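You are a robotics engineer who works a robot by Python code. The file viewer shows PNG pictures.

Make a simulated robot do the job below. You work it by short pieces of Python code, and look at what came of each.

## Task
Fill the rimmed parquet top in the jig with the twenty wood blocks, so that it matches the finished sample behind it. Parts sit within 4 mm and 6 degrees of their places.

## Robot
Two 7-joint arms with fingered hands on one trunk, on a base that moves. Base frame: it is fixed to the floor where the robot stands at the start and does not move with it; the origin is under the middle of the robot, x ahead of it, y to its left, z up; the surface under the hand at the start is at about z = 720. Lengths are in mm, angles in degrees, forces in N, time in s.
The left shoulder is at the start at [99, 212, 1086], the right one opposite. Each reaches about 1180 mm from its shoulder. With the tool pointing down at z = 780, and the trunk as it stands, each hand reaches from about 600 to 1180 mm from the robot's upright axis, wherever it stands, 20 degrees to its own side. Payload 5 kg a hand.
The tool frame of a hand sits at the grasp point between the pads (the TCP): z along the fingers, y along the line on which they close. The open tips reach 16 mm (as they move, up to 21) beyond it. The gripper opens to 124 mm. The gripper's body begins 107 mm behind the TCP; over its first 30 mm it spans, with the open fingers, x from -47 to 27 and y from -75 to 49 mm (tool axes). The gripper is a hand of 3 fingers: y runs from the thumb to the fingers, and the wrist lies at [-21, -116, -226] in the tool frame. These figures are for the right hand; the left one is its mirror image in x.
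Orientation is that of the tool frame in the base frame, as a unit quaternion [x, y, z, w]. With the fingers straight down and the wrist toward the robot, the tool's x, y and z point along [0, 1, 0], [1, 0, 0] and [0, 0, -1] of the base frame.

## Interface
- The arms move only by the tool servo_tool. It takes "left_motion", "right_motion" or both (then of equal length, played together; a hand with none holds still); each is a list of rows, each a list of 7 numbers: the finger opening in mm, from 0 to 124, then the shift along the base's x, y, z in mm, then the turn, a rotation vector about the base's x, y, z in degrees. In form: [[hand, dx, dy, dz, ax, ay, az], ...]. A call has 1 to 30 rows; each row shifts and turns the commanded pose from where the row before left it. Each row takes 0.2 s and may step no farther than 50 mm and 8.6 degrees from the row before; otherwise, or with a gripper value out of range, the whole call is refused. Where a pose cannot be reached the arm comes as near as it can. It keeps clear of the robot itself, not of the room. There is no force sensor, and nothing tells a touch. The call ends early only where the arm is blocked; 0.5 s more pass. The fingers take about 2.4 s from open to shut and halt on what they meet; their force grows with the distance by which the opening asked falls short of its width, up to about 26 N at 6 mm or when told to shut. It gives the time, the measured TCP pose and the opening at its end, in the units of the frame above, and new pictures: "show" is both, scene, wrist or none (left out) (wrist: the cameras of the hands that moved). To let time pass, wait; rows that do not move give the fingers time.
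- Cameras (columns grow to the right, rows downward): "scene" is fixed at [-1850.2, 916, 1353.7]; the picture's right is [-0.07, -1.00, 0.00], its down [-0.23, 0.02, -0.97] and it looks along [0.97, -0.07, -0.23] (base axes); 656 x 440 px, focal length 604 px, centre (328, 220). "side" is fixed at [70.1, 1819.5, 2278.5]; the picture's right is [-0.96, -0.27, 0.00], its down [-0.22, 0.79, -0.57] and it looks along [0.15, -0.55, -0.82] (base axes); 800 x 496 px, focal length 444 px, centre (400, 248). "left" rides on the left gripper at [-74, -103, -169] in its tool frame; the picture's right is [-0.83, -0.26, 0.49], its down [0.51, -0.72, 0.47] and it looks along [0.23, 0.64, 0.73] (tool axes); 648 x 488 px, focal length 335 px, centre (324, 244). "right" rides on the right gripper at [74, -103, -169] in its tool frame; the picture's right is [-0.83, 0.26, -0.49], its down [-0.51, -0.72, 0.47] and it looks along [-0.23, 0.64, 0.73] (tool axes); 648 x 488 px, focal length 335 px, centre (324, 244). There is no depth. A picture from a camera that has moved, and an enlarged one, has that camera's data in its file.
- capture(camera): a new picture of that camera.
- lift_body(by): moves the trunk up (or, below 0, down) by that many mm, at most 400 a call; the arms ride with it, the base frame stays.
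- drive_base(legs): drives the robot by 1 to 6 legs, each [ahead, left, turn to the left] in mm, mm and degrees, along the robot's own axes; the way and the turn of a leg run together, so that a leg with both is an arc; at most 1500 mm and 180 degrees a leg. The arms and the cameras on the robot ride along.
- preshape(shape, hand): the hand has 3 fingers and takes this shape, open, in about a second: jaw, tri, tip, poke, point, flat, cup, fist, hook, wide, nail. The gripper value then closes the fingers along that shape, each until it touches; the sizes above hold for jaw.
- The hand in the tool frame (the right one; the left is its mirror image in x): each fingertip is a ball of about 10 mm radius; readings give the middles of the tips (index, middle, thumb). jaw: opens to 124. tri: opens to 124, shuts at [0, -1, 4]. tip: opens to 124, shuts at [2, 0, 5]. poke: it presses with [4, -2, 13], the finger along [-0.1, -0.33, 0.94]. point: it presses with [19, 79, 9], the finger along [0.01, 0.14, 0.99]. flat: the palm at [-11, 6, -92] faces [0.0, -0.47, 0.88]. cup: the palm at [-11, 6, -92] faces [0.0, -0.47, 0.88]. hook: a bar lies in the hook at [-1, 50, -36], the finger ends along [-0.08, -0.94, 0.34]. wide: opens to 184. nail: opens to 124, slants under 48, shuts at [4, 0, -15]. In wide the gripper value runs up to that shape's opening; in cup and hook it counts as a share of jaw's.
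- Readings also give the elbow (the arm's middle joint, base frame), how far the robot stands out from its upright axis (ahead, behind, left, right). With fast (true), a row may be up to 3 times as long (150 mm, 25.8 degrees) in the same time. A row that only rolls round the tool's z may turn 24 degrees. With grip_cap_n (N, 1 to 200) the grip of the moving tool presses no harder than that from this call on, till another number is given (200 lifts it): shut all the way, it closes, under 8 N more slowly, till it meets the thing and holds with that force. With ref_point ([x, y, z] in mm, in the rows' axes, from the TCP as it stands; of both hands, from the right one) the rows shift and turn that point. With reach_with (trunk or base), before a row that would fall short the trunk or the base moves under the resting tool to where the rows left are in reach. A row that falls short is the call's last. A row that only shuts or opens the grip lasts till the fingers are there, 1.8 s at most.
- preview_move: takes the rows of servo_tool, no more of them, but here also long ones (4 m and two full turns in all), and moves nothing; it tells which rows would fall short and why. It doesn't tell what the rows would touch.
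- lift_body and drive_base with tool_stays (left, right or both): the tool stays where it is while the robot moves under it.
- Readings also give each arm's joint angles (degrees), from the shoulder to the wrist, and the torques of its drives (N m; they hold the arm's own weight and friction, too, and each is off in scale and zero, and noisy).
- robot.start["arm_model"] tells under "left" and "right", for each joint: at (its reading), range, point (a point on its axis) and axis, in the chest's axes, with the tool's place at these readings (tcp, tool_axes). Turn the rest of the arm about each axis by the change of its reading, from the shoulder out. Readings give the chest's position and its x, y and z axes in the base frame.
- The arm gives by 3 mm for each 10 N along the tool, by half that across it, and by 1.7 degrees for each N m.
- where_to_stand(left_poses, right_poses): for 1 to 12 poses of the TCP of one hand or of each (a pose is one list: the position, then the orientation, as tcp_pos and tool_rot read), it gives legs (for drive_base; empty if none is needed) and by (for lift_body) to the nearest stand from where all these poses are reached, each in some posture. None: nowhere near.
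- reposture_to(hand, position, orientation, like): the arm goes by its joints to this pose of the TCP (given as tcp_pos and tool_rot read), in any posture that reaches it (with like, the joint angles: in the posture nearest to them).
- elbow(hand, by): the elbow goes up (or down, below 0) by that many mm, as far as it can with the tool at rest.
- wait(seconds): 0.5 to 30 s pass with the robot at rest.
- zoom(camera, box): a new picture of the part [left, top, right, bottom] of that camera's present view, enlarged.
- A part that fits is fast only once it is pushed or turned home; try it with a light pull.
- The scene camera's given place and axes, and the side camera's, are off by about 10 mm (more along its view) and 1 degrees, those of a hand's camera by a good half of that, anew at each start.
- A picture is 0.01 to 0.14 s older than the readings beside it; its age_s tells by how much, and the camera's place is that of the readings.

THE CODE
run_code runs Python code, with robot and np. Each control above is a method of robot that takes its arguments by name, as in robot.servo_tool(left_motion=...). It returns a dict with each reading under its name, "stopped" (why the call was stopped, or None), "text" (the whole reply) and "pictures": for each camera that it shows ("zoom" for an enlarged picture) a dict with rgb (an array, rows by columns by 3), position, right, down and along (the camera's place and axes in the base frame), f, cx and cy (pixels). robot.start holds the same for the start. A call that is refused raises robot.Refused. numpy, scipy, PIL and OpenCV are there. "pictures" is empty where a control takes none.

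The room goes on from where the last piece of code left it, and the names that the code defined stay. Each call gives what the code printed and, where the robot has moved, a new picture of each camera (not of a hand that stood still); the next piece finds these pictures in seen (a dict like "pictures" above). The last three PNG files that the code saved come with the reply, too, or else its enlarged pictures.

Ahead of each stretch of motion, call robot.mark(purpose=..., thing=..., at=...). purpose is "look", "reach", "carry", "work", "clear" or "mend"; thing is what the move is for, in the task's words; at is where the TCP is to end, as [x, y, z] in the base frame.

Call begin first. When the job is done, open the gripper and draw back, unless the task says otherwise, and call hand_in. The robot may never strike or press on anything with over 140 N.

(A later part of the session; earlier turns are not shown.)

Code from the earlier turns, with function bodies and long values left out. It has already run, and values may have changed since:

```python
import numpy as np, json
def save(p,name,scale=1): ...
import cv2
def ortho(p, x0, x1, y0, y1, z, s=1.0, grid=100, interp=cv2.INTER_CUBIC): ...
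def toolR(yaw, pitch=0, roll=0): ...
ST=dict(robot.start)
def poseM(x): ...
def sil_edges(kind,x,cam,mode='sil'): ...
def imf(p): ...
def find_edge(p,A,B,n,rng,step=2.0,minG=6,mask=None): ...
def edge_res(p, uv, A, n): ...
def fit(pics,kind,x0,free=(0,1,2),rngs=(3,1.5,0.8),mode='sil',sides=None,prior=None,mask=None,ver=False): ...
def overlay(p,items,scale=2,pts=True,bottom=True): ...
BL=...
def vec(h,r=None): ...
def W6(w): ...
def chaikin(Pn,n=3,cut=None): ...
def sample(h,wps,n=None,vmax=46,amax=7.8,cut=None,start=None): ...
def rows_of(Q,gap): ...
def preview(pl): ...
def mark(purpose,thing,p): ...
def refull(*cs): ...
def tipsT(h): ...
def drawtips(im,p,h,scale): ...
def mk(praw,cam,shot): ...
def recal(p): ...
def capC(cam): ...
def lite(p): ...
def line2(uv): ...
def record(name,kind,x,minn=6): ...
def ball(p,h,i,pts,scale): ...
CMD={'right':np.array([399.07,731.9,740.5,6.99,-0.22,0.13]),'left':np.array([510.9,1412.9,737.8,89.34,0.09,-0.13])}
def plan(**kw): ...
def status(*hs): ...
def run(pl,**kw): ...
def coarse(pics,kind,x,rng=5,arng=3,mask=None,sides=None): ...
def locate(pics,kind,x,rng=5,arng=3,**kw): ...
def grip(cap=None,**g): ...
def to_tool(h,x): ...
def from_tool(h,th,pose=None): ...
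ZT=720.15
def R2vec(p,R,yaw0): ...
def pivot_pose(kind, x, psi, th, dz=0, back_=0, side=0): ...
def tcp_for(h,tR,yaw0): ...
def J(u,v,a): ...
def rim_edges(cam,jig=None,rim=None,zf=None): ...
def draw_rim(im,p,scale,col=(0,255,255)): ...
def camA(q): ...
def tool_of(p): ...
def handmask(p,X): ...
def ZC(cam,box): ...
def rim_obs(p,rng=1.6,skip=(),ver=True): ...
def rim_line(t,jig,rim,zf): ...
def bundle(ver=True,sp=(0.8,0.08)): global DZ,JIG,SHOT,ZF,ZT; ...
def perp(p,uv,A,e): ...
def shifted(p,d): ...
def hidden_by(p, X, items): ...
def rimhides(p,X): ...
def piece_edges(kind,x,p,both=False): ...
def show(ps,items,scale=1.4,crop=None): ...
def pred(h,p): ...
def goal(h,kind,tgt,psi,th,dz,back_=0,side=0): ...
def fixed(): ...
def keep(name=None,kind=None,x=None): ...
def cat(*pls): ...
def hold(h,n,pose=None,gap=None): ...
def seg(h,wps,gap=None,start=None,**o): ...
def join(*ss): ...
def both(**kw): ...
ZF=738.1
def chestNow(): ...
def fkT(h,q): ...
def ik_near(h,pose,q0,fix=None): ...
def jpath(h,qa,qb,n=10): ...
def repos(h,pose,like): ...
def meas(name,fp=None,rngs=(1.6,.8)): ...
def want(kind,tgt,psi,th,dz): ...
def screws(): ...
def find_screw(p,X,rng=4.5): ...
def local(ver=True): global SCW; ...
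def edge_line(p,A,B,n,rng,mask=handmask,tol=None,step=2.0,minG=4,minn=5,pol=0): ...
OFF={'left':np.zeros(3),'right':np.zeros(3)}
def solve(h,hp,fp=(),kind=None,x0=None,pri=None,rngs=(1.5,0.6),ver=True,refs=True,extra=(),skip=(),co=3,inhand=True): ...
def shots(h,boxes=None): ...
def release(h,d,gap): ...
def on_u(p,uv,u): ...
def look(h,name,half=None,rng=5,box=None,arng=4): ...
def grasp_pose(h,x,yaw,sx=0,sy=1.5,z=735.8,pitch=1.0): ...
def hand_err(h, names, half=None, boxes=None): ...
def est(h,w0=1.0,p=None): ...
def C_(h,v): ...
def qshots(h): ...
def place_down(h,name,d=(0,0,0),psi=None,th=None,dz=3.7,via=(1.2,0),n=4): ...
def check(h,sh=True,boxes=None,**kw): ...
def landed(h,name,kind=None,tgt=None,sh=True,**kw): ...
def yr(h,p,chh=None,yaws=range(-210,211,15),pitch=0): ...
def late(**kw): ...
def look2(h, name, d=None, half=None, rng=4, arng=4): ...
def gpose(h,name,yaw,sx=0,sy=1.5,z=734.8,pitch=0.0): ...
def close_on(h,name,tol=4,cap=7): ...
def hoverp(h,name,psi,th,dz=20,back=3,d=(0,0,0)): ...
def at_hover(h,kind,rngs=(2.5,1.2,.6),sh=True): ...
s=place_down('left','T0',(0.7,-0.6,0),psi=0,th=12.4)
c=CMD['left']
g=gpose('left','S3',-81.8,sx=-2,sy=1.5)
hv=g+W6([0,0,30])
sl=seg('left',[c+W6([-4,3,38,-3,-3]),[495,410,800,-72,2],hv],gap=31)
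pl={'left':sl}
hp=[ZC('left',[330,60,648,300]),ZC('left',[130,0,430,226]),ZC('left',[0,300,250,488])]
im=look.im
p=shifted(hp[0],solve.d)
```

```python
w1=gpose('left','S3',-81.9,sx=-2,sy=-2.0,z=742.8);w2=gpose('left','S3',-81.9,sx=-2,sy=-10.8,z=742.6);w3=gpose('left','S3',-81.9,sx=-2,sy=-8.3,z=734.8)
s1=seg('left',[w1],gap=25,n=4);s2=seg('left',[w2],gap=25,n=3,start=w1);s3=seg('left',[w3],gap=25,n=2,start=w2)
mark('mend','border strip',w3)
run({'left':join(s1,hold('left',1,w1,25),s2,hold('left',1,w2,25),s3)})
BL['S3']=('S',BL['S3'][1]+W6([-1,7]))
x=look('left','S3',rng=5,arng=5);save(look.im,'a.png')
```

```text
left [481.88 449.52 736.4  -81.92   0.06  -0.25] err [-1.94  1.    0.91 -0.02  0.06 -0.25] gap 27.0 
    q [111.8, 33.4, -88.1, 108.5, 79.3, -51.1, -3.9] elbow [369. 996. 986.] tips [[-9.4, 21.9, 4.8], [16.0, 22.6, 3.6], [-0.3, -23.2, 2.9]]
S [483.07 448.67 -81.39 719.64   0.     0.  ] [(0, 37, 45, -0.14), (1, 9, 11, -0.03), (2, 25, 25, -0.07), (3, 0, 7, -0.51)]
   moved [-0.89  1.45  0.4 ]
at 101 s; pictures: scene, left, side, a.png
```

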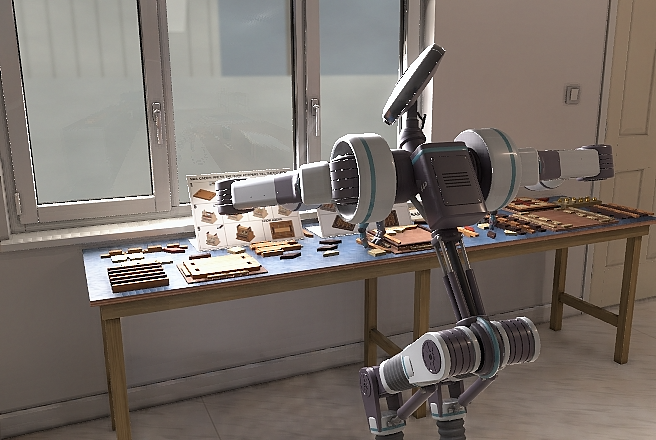

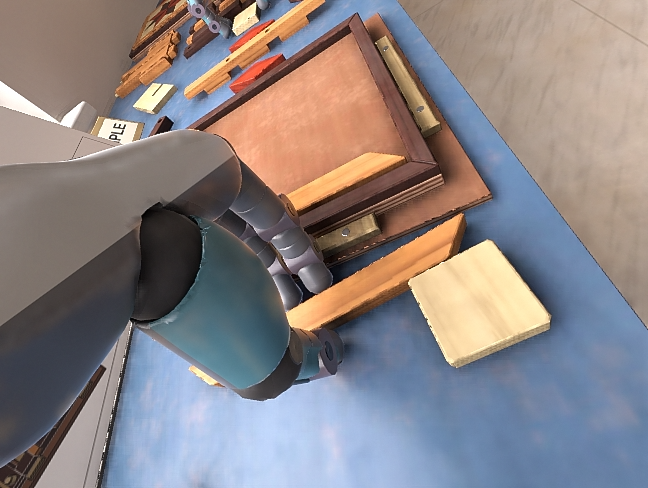

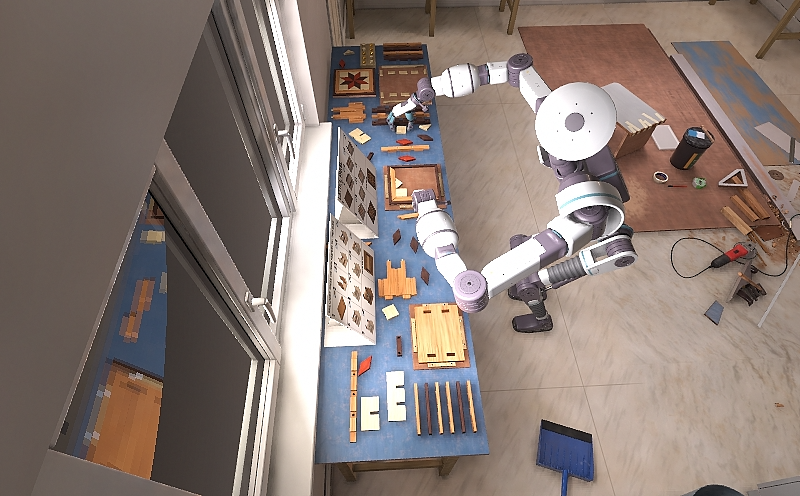

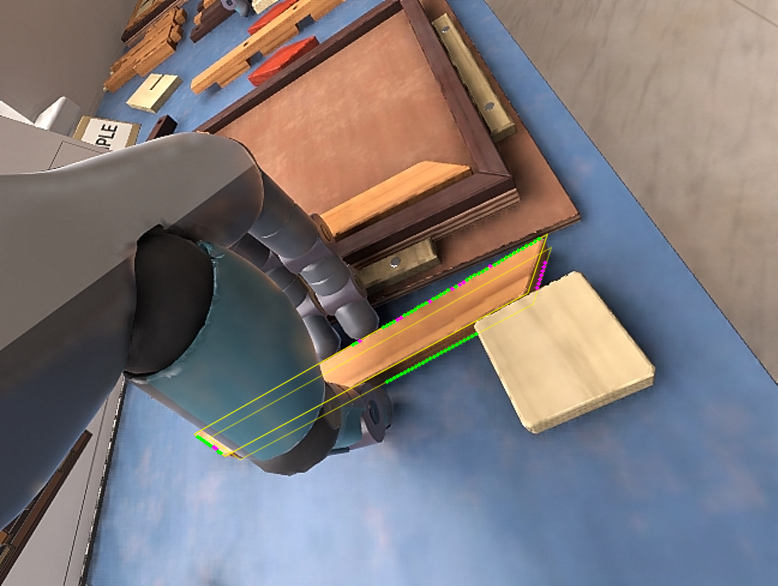

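```python
close_on('left','S3');save(look.im,'a.png')
hp=[ZC('left',[300,20,600,246]),ZC('left',[130,0,430,226])]
solve('left',hp);print('true tcp',solve.tool[0].round(2))
t,R=solve.tool;print((t+np.array(ST['left_fingertips'])@R.T).round(1))
p=ZC('scene',[320,205,430,279]);save(p,'b.png',1.5)
```

```text
S [483.67 448.65 -81.49 719.64   0.     0.  ] [(0, 32, 45, -0.12), (1, 7, 11, -0.24), (2, 26, 26, -0.01), (3, 7, 9, -0.16)]
   moved [ 0.6  -0.02 -0.1 ]
left [481.75 449.46 736.4  -81.92   0.06  -0.25] err [-2.07  0.94  0.91 -0.02  0.06 -0.25] gap 19.1 
    q [111.8, 33.5, -88.1, 108.6, 79.3, -51.1, -3.8] elbow [369. 996. 986.] tips [[-8.6, 17.0, 5.0], [16.6, 17.7, 3.7], [-0.6, -18.9, 2.2]]
S [483.84 450.18 -81.05 719.64   0.     0.  ] [(0, 37, 43, -0.09), (1, 6, 10, -0.19), (2, 24, 24, -0.01), (3, 7, 9, -0.13)]
   moved [0.17 1.53 0.44]
   in hand [ 2.3  -1.72 15.16]
   1.it2:0.3/0.4 2.ib 2.ot:-1.1/-0.0 3.ib 3.ot2 left strip.1:0.3/0.5 left strip.2 1.it2:0.3/0.4 2.ib 2.ot:-1.1/0.1 3.ib 3.ot2 left strip.1:0.4/0.4 left strip.2 back strip.3 screw:1.1 screw:0.9 screw:0.2 screw:0.9 screw:0.2
   tcp-cmd [-1.32 -0.08 -0.22 -0.16  0.26 -0.3 ]
true tcp [482.51 448.44 735.27]
[[476.3 430.4 730.4]
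 [501.4 433.2 731.6]
 [479.3 467.1 733. ]]
at 102 s; pictures: scene, left, side, a.png, b.png
```

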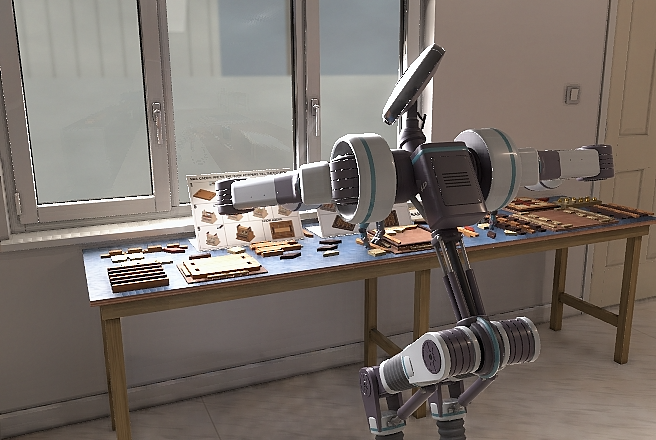

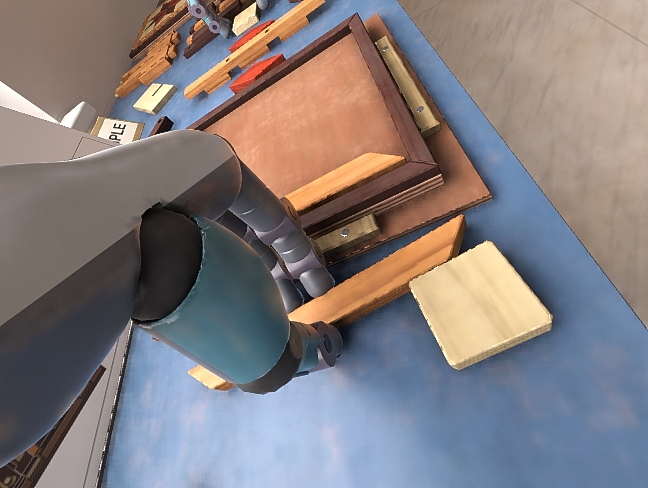

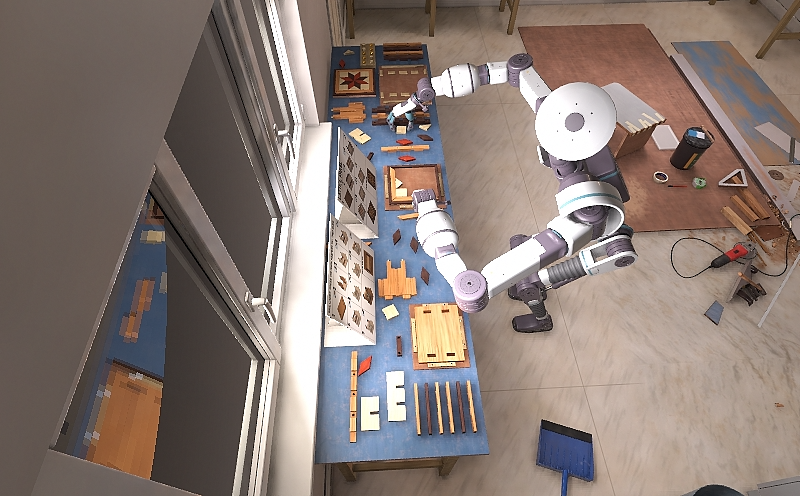

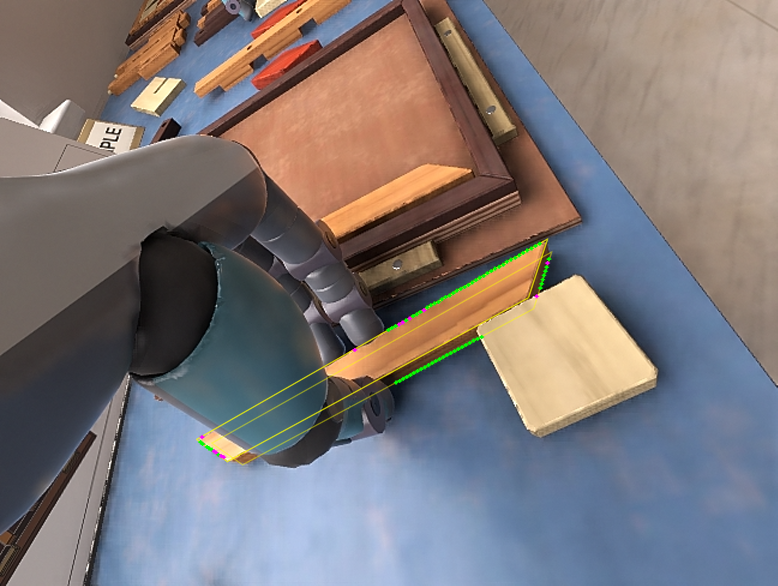

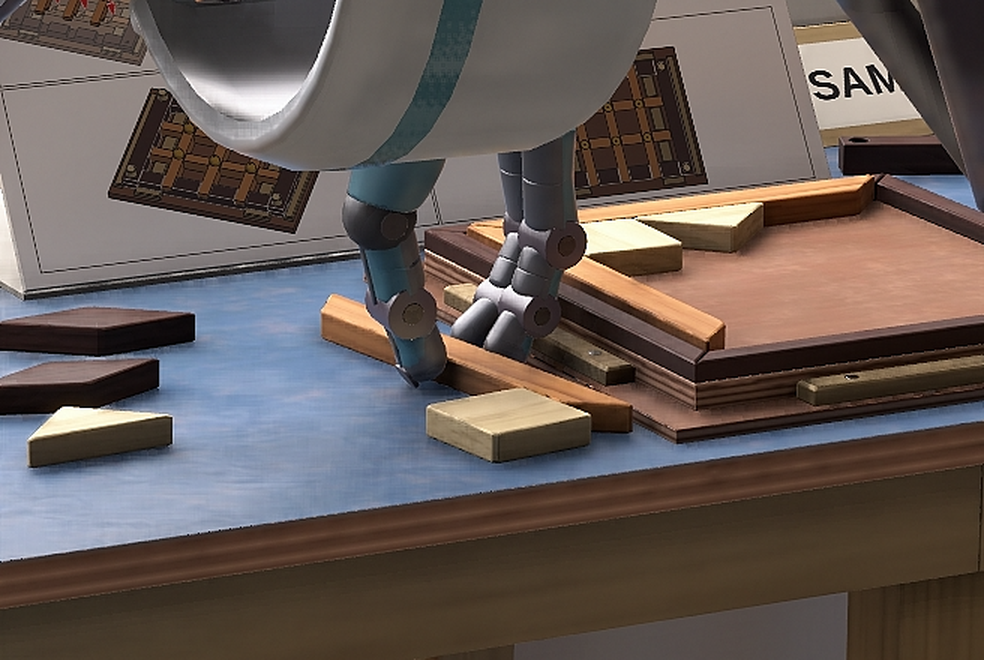

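```python
c=CMD['left'];OFF['left']=np.array([-1.2,-0.8,-0.5]);hv=hoverp('left','right strip',-90,6,dz=22,back=3);print(hv.round(1))
s1=seg('left',[c+W6([0,-1.5,13])],n=2)
sl=seg('left',[c+W6([2,-6,55,-1,1]),[500,230,792,-89,6],hv],start=s1[0][-1],vmax=36)
pl={'left':join(s1,sl)};preview(pl)
mark('carry','border strip',hv)
run(pl)
x=at_hover('left','S')
```

```text
[501.8 180.4 776.3 -90.8   6.    0.1]
13 rows: every row is in reach
left fingertips at the last pose, as now bent (base frame): [[413.0, 313.0, 774.0], [437.0, 321.0, 775.0], [410.0, 351.0, 773.0]]
left [499.79 181.03 777.1  -90.53   6.14  -0.06] err [-2.05  0.61  0.79  0.25  0.14 -0.14] gap 18.9 
    q [113.7, 3.5, -85.5, 81.0, 85.8, -49.4, -12.9] elbow [416. 750. 986.] tips [[-8.6, 17.0, 5.0], [16.6, 17.7, 3.7], [-1.0, -18.6, 2.7]]
piece [500.86 181.06 -88.64 758.72   1.24  -5.58] sd [0.17 0.28 0.15 0.21 0.17 1.04]
   2.ib 2.ot 0.ot2 back strip.0 back strip.2 2.ib 2.ot left.0 left.2 left.3 left.1 left.0 left.2 left.3 side.0 side.1:0.2/0.1 scene.1 scene.2:-1.4/0.1 screw:0.3
   tcp-cmd [-1.93  0.29 -0.52  0.2   0.   -0.03]
   in hand [ 1.23 -0.97 17.  ]
at 105 s; pictures: scene, left, side, a.png
```

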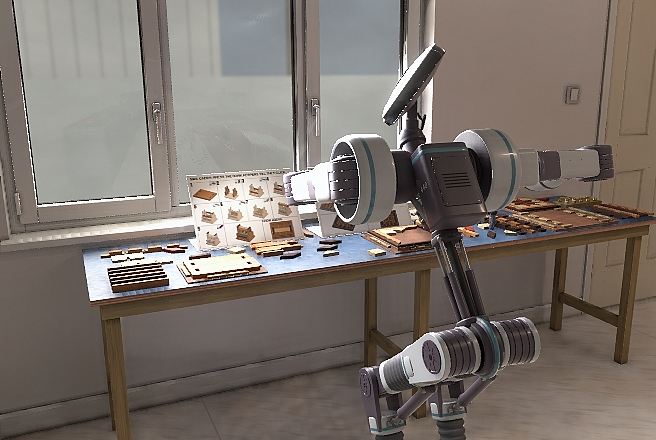

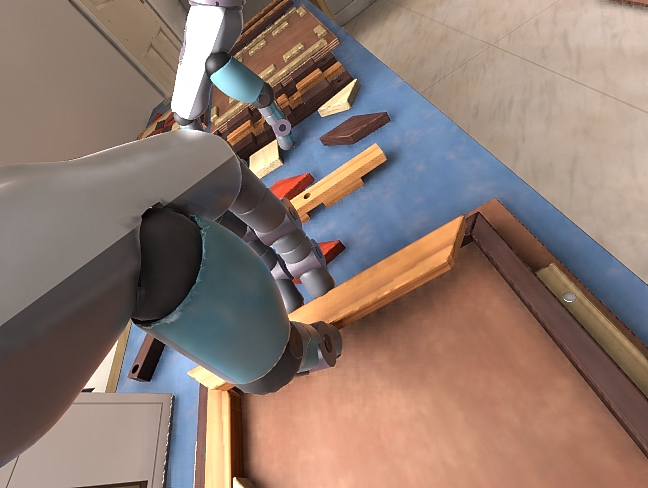

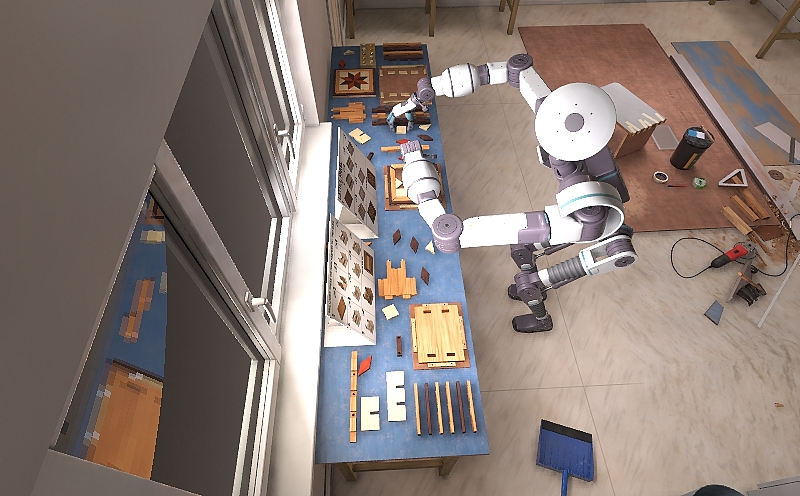

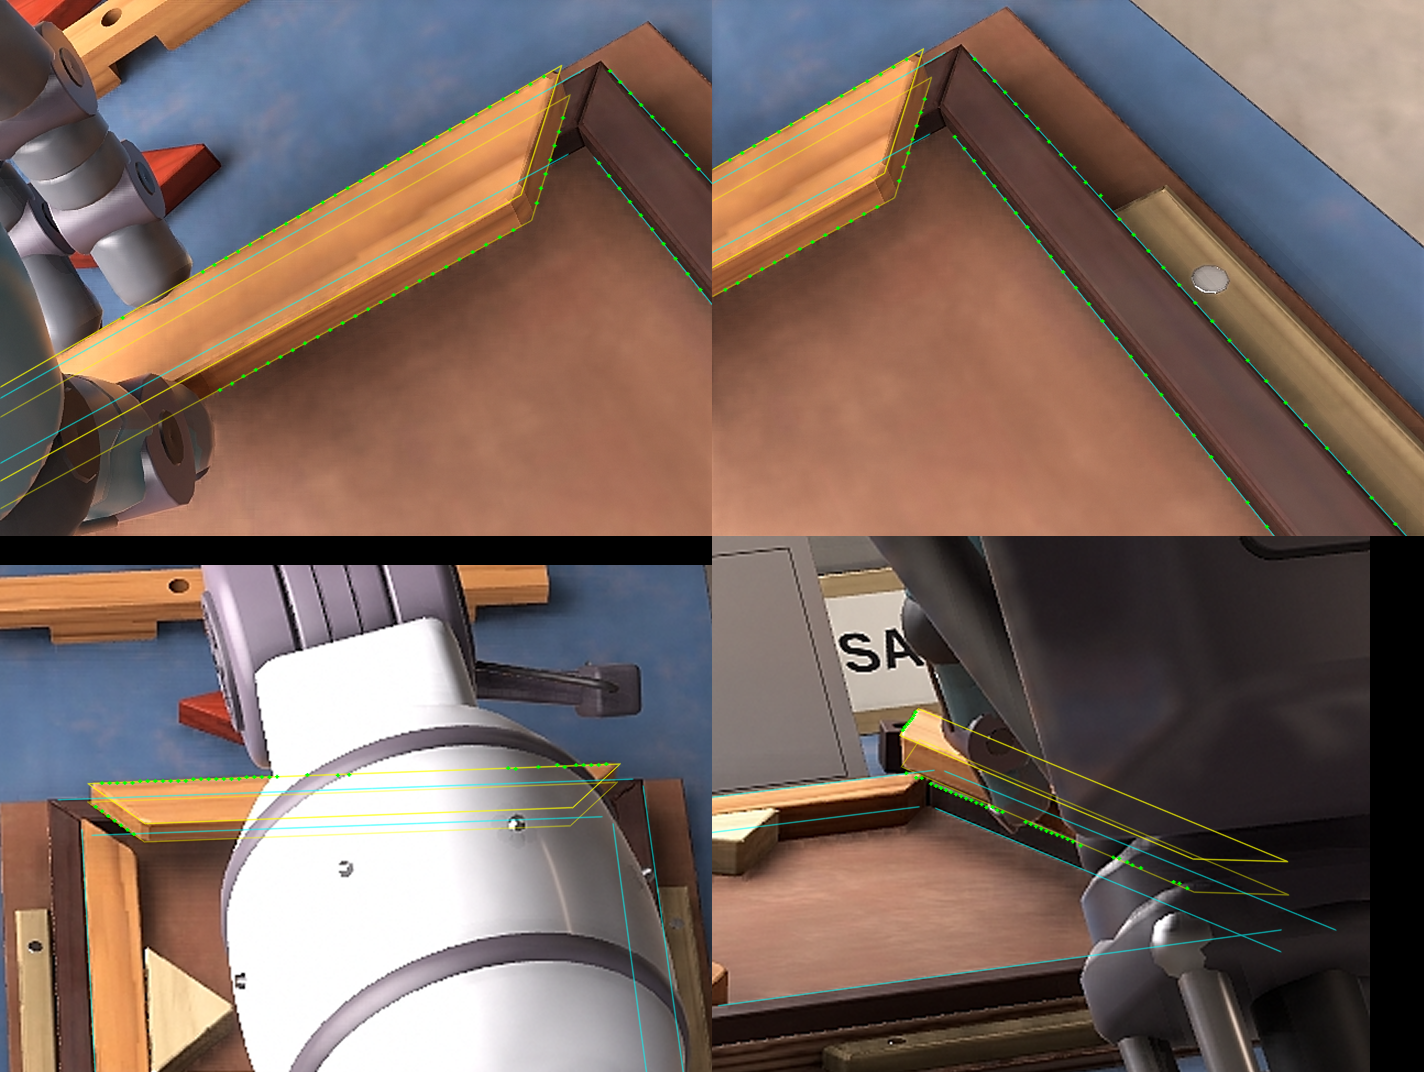

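```python
s=place_down('left','right strip',(0.1,0.5,0),psi=-90,th=6,dz=6.3,via=(1.0,0))
mark('carry','border strip',s[0][-1]);run({'left':s})
x,e=check('left')
```

```text
left [503.12 177.78 763.4  -92.1    6.59  -0.86] err [-1.02 -0.12  1.   -0.12  0.13  0.3 ] gap 18.9 
    q [111.9, 2.8, -84.6, 78.6, 88.2, -49.7, -17.8] elbow [412. 743. 971.] tips [[-8.6, 17.0, 5.0], [16.6, 17.7, 3.7], [-1.0, -18.6, 2.7]]
piece [504.09 178.09 -90.28 745.68   0.18  -5.73] sd [0.16 0.19 0.12 0.18 0.15 0.77]
   2.ib 2.ot 3.ot 0.ot2 back strip.0 back strip.2 2.ib 2.ot 3.ot left.0 left.2 left.3 left.1 left.0 left.2 left.3 side.0 side.3:0.4/0.1 scene.1 scene.2:0.5/0.0 screw:0.1
   tcp-cmd [-1.06 -0.14  0.15 -0.14  0.1   0.15]
   off [ 1.03 -0.38 -0.35  0.89]
at 107 s; pictures: scene, left, side, a.png
```

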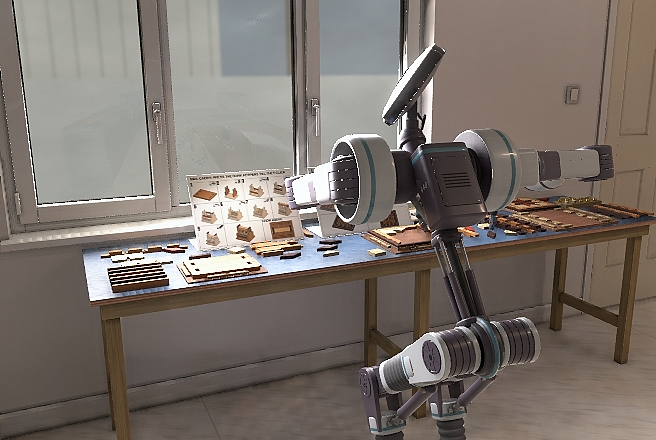

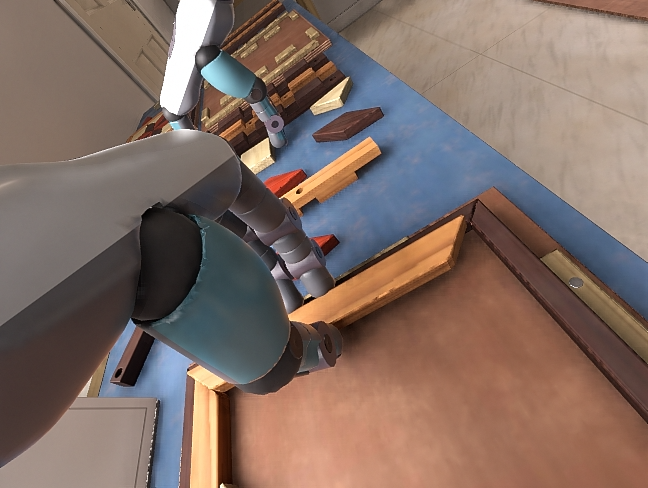

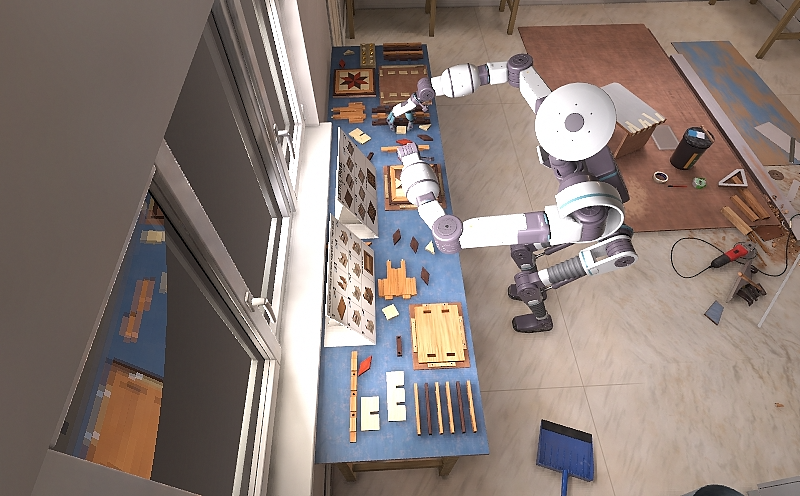

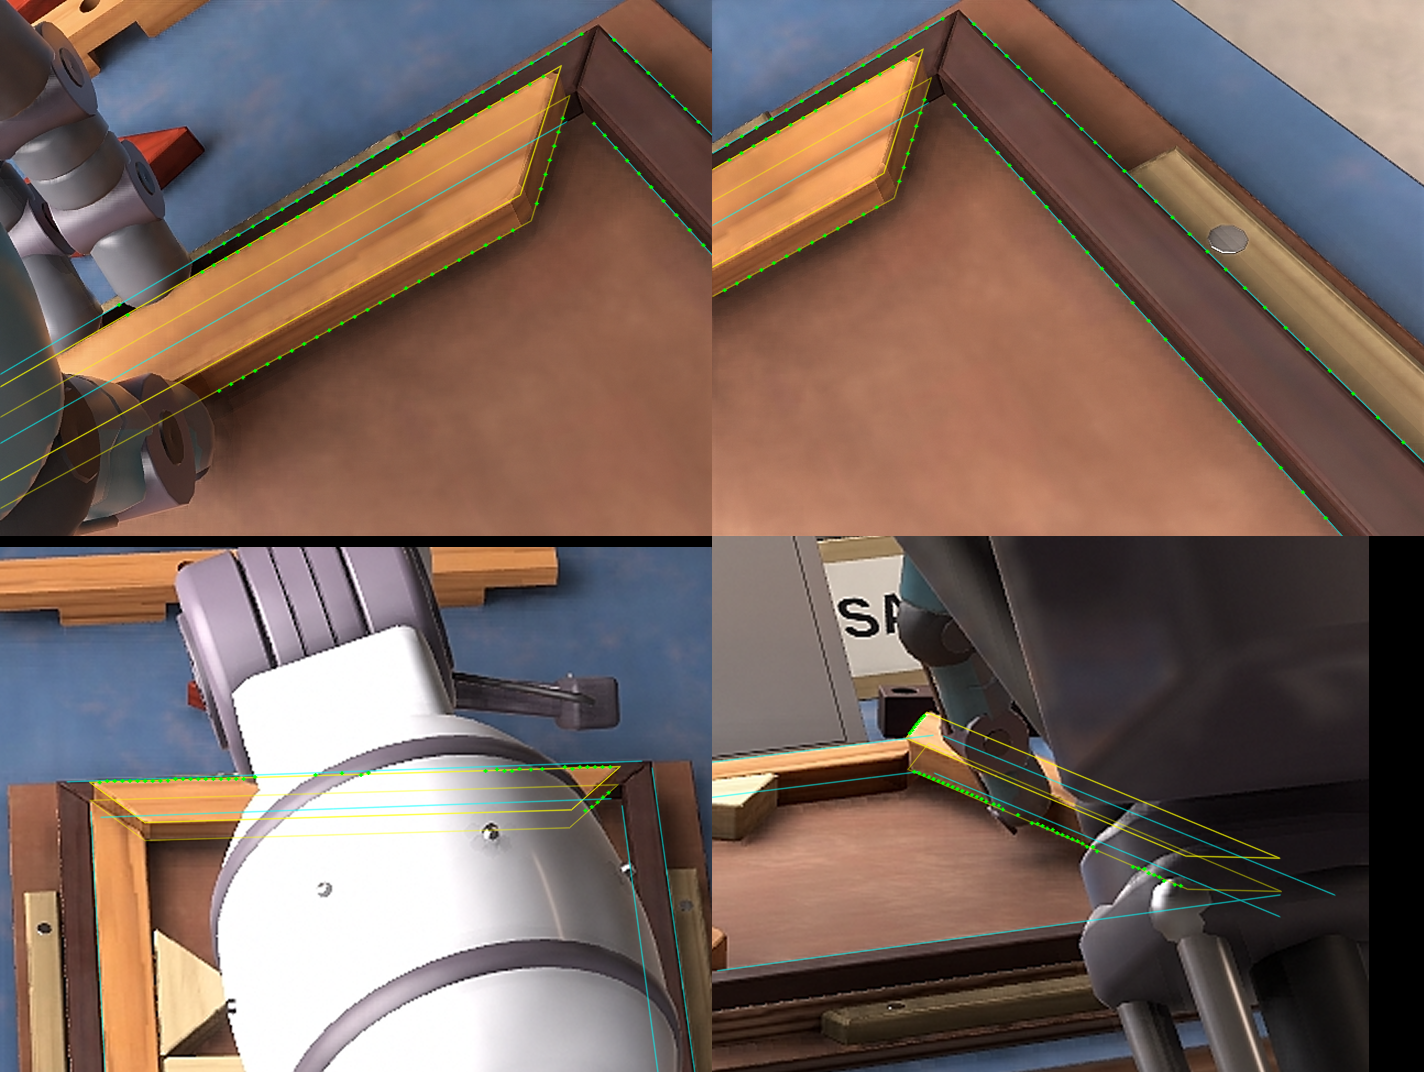

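```python
release('left',[-1.2,0.6,-1.3,0.3],28)
y=landed('left','right strip')
```

```text
left [502.12 178.55 762.6  -91.74   6.71  -0.89] err [-0.83  0.05  1.5  -0.06  0.25  0.26] gap 27.8 
    q [111.9, 3.0, -84.8, 79.0, 87.6, -49.4, -16.8] elbow [414. 746. 970.] tips [[-9.8, 23.2, 5.4], [15.6, 23.5, 3.4], [-0.7, -24.1, 3.4]]
piece [501.81 178.37 269.48 737.36   0.52   1.08] sd [0.18 0.17 0.12 0.19 0.15 0.79]
   2.ib 2.ot 3.ot 0.ot2 back strip.0 back strip.2 2.ib 2.ot 3.ot left.0 left.2 left.3 left.1 left.0 left.2 left.3 side.0 side.3 scene.0:0.1/-0.9 scene.1 scene.2:-0.5/0.4 screw:0.1
   tcp-cmd [-0.98 -0.19  0.56 -0.03  0.09  0.21]
piece [501.89 178.7  269.33 737.46   0.25   0.02] sd [0.15 0.13 0.1  0.1  0.13 0.1 ]
   2.ib 2.ot 3.ot 0.ot2 back strip.0 back strip.2 2.ib 2.ot 3.ot left.0 left.2 left.3 left.1 left.0 left.2 left.3 side.0:0.1/-0.2 side.3:-0.5/0.0 scene.1:-0.1/-0.2 scene.2:-0.2/0.4 screw:0.1
   tcp-cmd [-0.97 -0.11  0.58 -0.03  0.1   0.2 ]
off target [-1.07  2.04 -0.75]
at 109 s; pictures: scene, left, side, a.png
```

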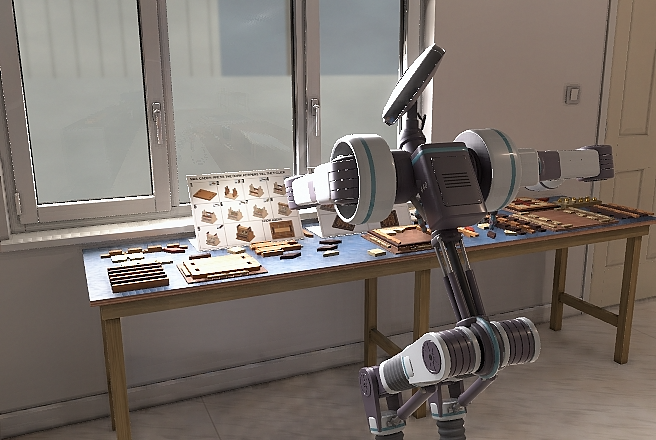

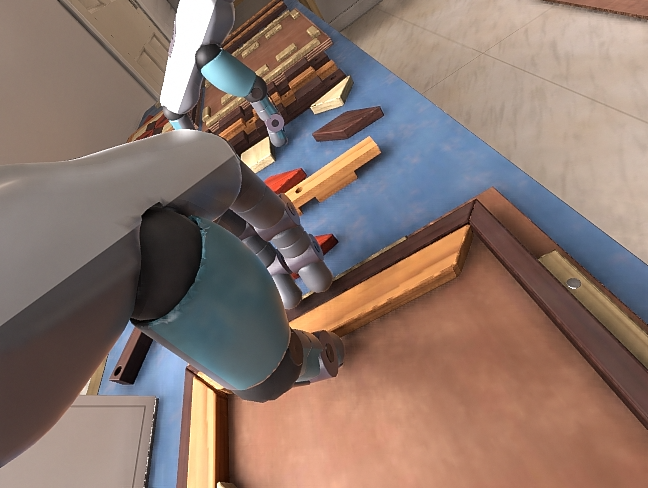

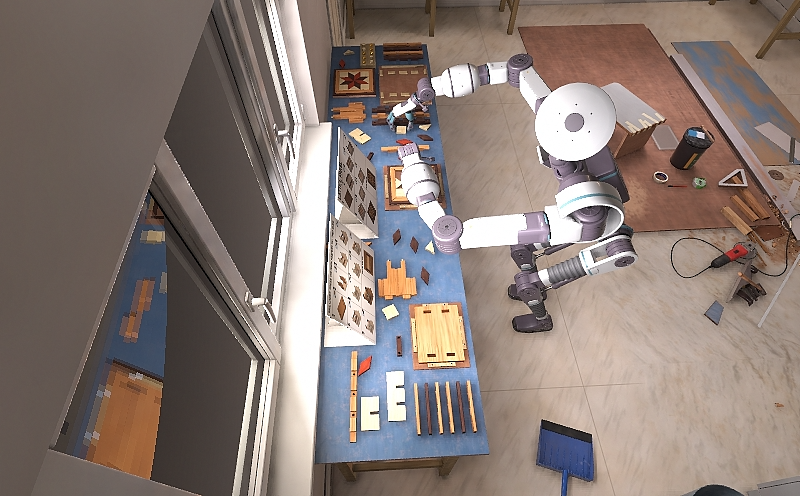

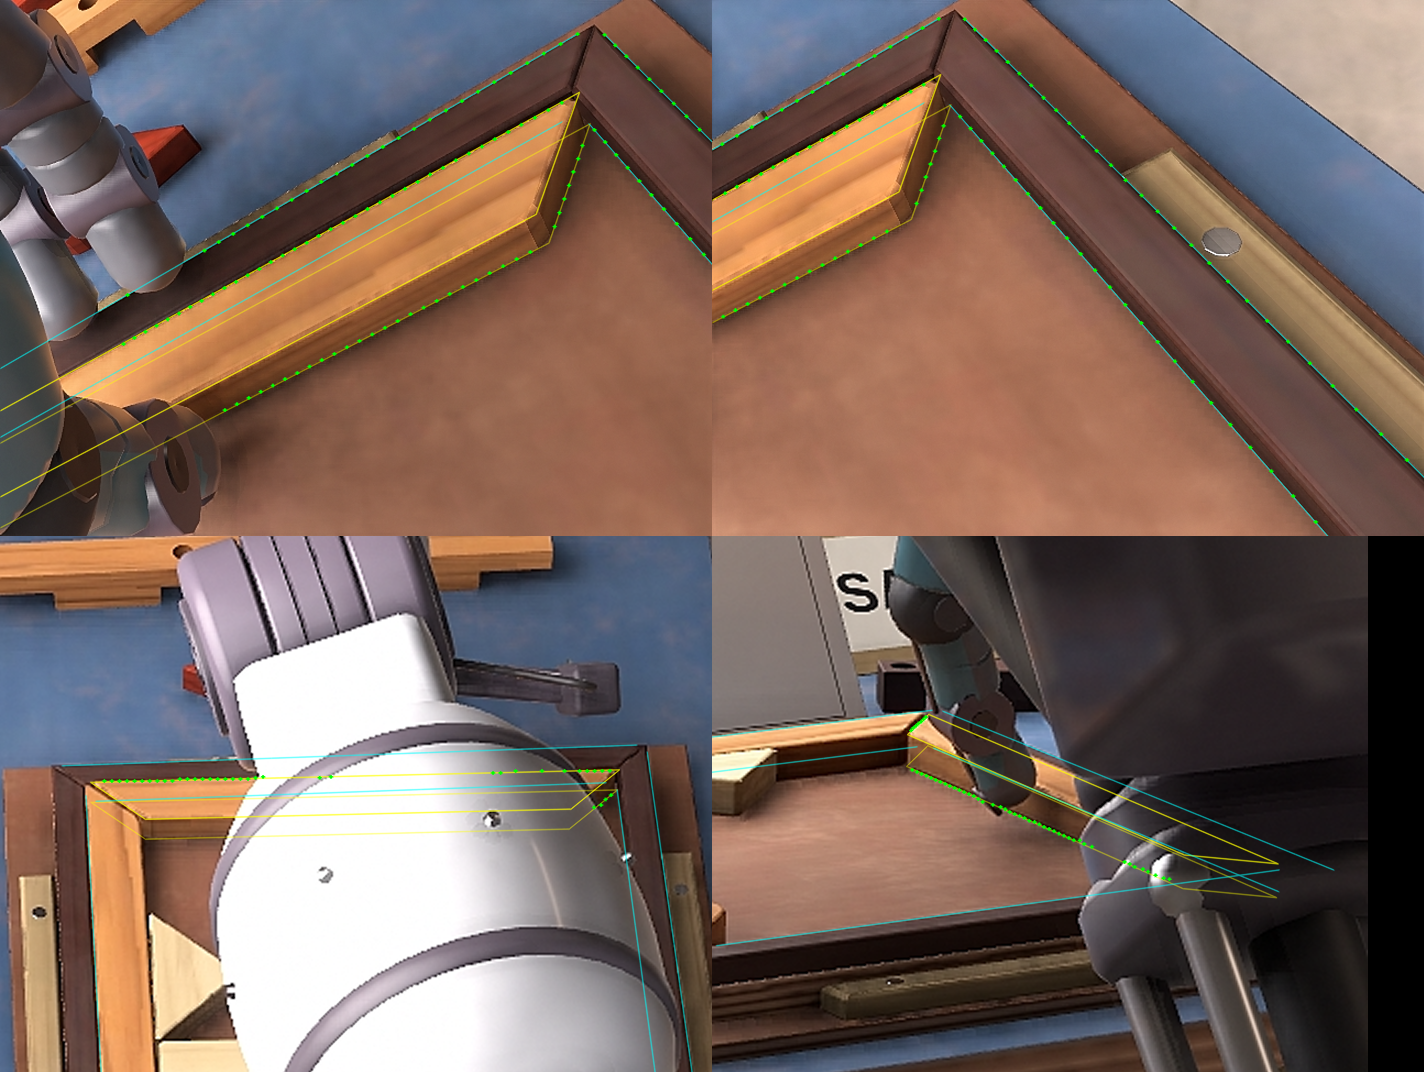

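```python
def tip_pose(h,i,X,yaw,pitch,roll=0):
    # commanded pose that puts ball i (0 index,1 middle,2 thumb, 3 mean of the fingers) at X
    T_=np.array(ST[h+'_fingertips']);b=T_[:2].mean(0) if i==3 else T_[i]
    return np.r_[np.array(X,float)-toolR(yaw,pitch,roll)@b-OFF[h],yaw,pitch,roll]
def tipnow(h,i):
    T_=np.array(ST[h+'_fingertips']);b=T_[:2].mean(0) if i==3 else T_[i]
    return CMD[h][:3]+OFF[h]+toolR(*CMD[h][3:])@b
OFF['left']=solve.tool[0]-CMD['left'][:3]
t0=tipnow('left',2);print(t0.round(1))
a=tip_pose('left',2,[t0[0],t0[1]-0.5,ZF+15],-91,13);b=tip_pose('left',2,[t0[0]+2.5,195.3,ZF+15],-91,13)
mark('work','border strip',b)
s1=seg('left',[a],n=2);s2=seg('left',[b],start=a,n=3)
run({'left':join(s1,s2)})
y=landed('left','right strip')
```

```text
[501.9 202.  755.6]
left [504.77 173.63 761.8  -90.92  12.79   0.07] err [-0.91  0.94  1.22  0.08 -0.21  0.07] gap 27.8 
    q [109.1, 5.0, -83.2, 81.2, 85.8, -44.0, -17.7] elbow [408. 761. 949.] tips [[-9.8, 23.2, 5.4], [16.6, 22.6, 6.1], [-1.2, -26.0, 3.5]]
piece [501.8  176.68 269.86 737.41   0.44   1.24] sd [0.19 0.2  0.15 0.21 0.17 0.64]
   2.ib 2.ot 3.ot2 0.ot2 back strip.0 back strip.2 2.ib 2.ot 3.ot2 left.0 left.2 left.3 left.1 left.0 left.2 left.3 side.0 side.2:-0.8/1.3 side.3 scene.0:0.3/-1.0 scene.1 scene.2:-0.5/0.4 screw:0.0
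   tcp-cmd [-1.36  1.05  0.4  -0.02 -0.26 -0.09]
piece [501.88 176.98 269.71 737.51   0.23   0.03] sd [0.16 0.14 0.12 0.11 0.12 0.1 ]
   2.ib 2.ot 3.ot2 0.ot2 back strip.0 back strip.2 2.ib 2.ot 3.ot2 left.0 left.2 left.3 left.1 left.0 left.2 left.3 side.0:0.1/-0.2 side.2:-0.6/1.4 side.3 scene.0:-0.0/-0.7 scene.1 scene.2:-0.2/0.3 screw:0.0
   tcp-cmd [-1.33  1.11  0.43 -0.01 -0.25 -0.11]
off target [-1.08  0.32 -0.37]
at 110 s; pictures: scene, left, side, a.png
```

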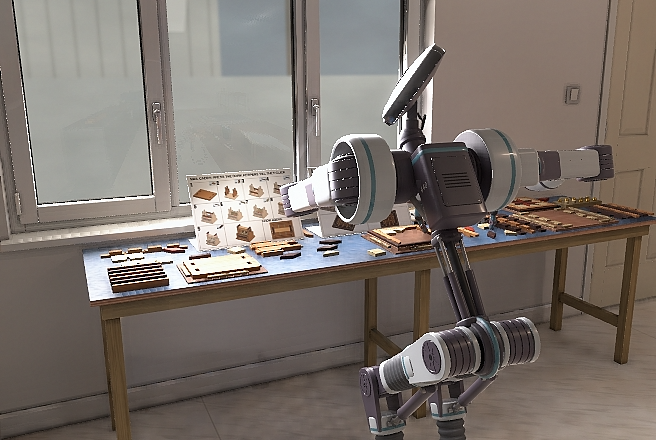

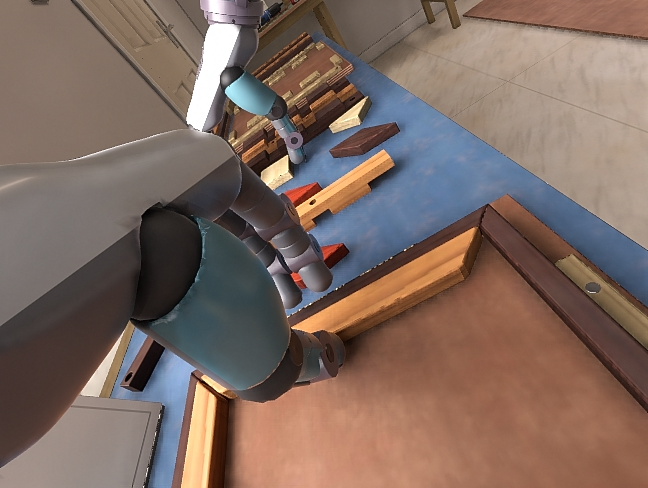

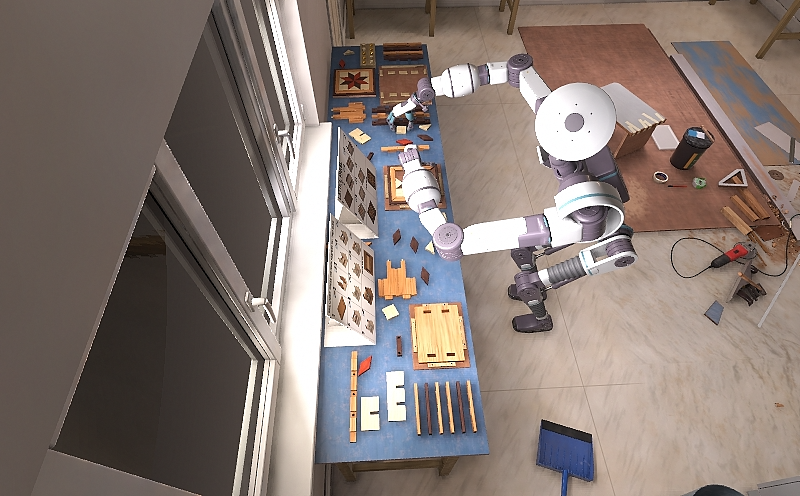

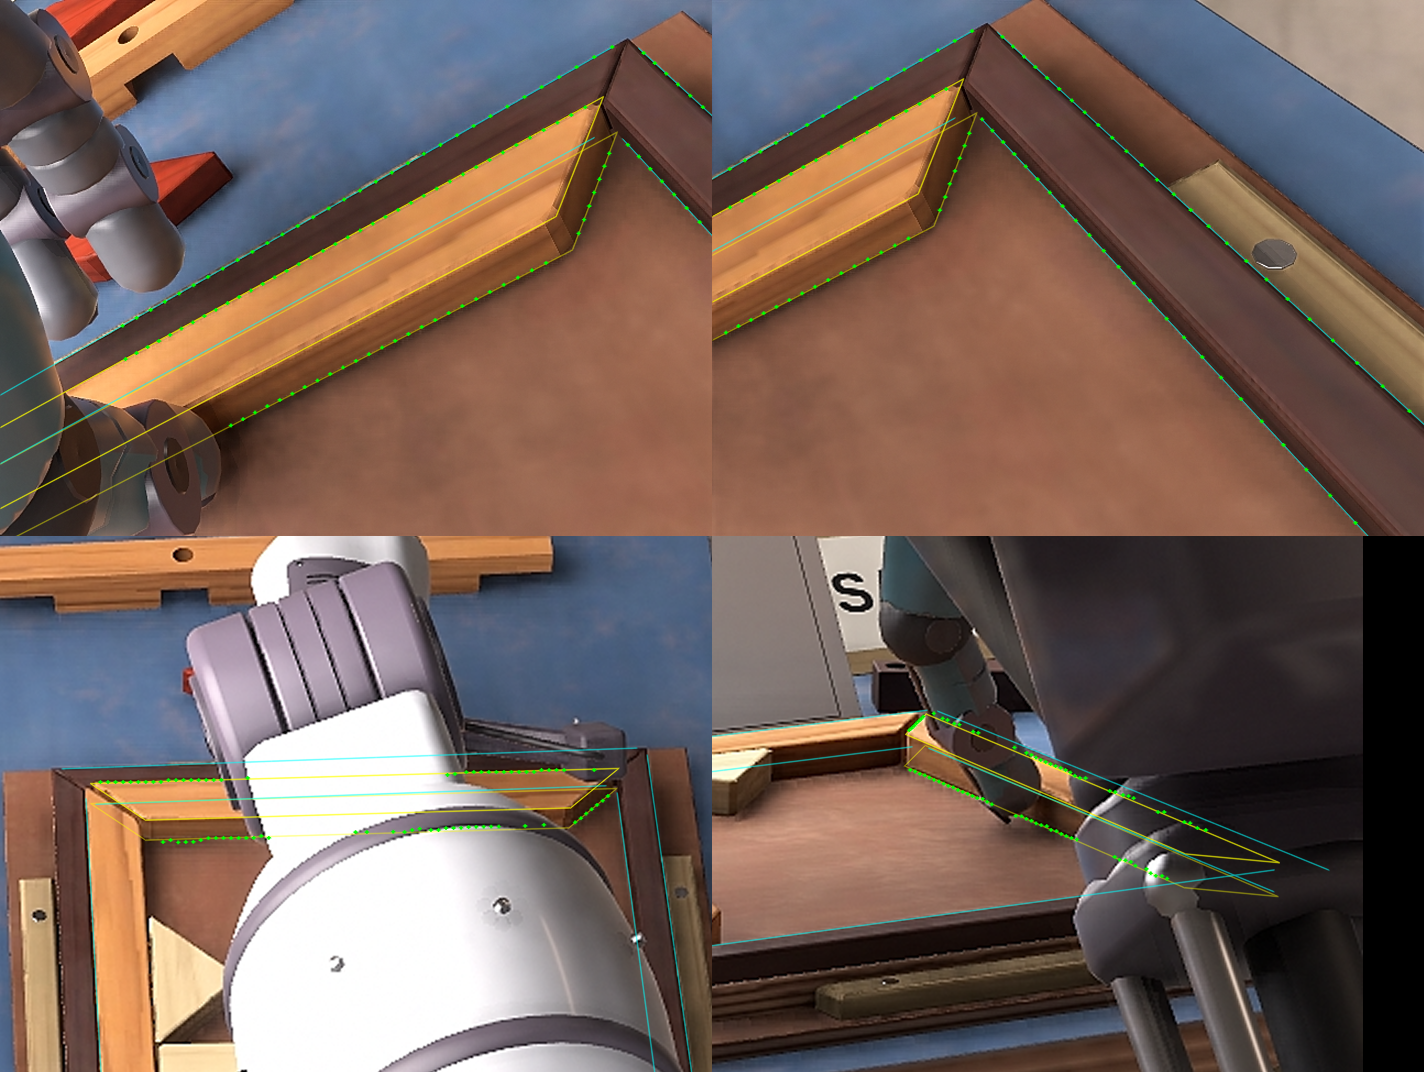

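```python
b=CMD['left']+W6([4.5,-0.6,-0.3])
mark('work','border strip',b)
run({'left':seg('left',[b],n=3)})
y=landed('left','right strip')
```

```text
left [508.94 172.52 759.8  -90.92  12.68   0.09] err [-1.24  0.43 -0.48  0.08 -0.32  0.09] gap 27.9 
    q [109.4, 4.7, -83.5, 80.2, 86.8, -43.7, -18.7] elbow [409. 763. 949.] tips [[-9.8, 23.2, 5.4], [16.6, 22.6, 6.1], [-1.2, -26.0, 3.5]]
piece [501.84 175.51 270.53 737.4    0.4    1.24] sd [0.19 0.2  0.16 0.21 0.17 0.63]
   2.ib 2.ot 3.ot2 0.ot2 back strip.0 back strip.2 2.ib 2.ot 3.ot2 left.0 left.2 left.3 left.0 left.2 left.3 side.0 side.2:-0.5/1.0 side.3 scene.1 scene.2:-0.4/0.2 screw:0.1
   tcp-cmd [-1.07  0.44 -0.43  0.01 -0.29 -0.03]
piece [501.9  175.76 270.37 737.45   0.2    0.03] sd [0.17 0.14 0.14 0.09 0.13 0.1 ]
   2.ib 2.ot 3.ot2 0.ot2 back strip.0 back strip.2 2.ib 2.ot 3.ot2 left.0 left.2 left.3 left.0 left.2 left.3 side.0:0.2/-0.2 side.2:-0.5/1.1 side.3 scene.1:-0.2/-0.2 scene.2 screw:0.1
   tcp-cmd [-1.04  0.52 -0.4   0.02 -0.27 -0.05]
off target [-1.06 -0.9   0.29]
at 111 s; pictures: scene, left, side, a.png
```

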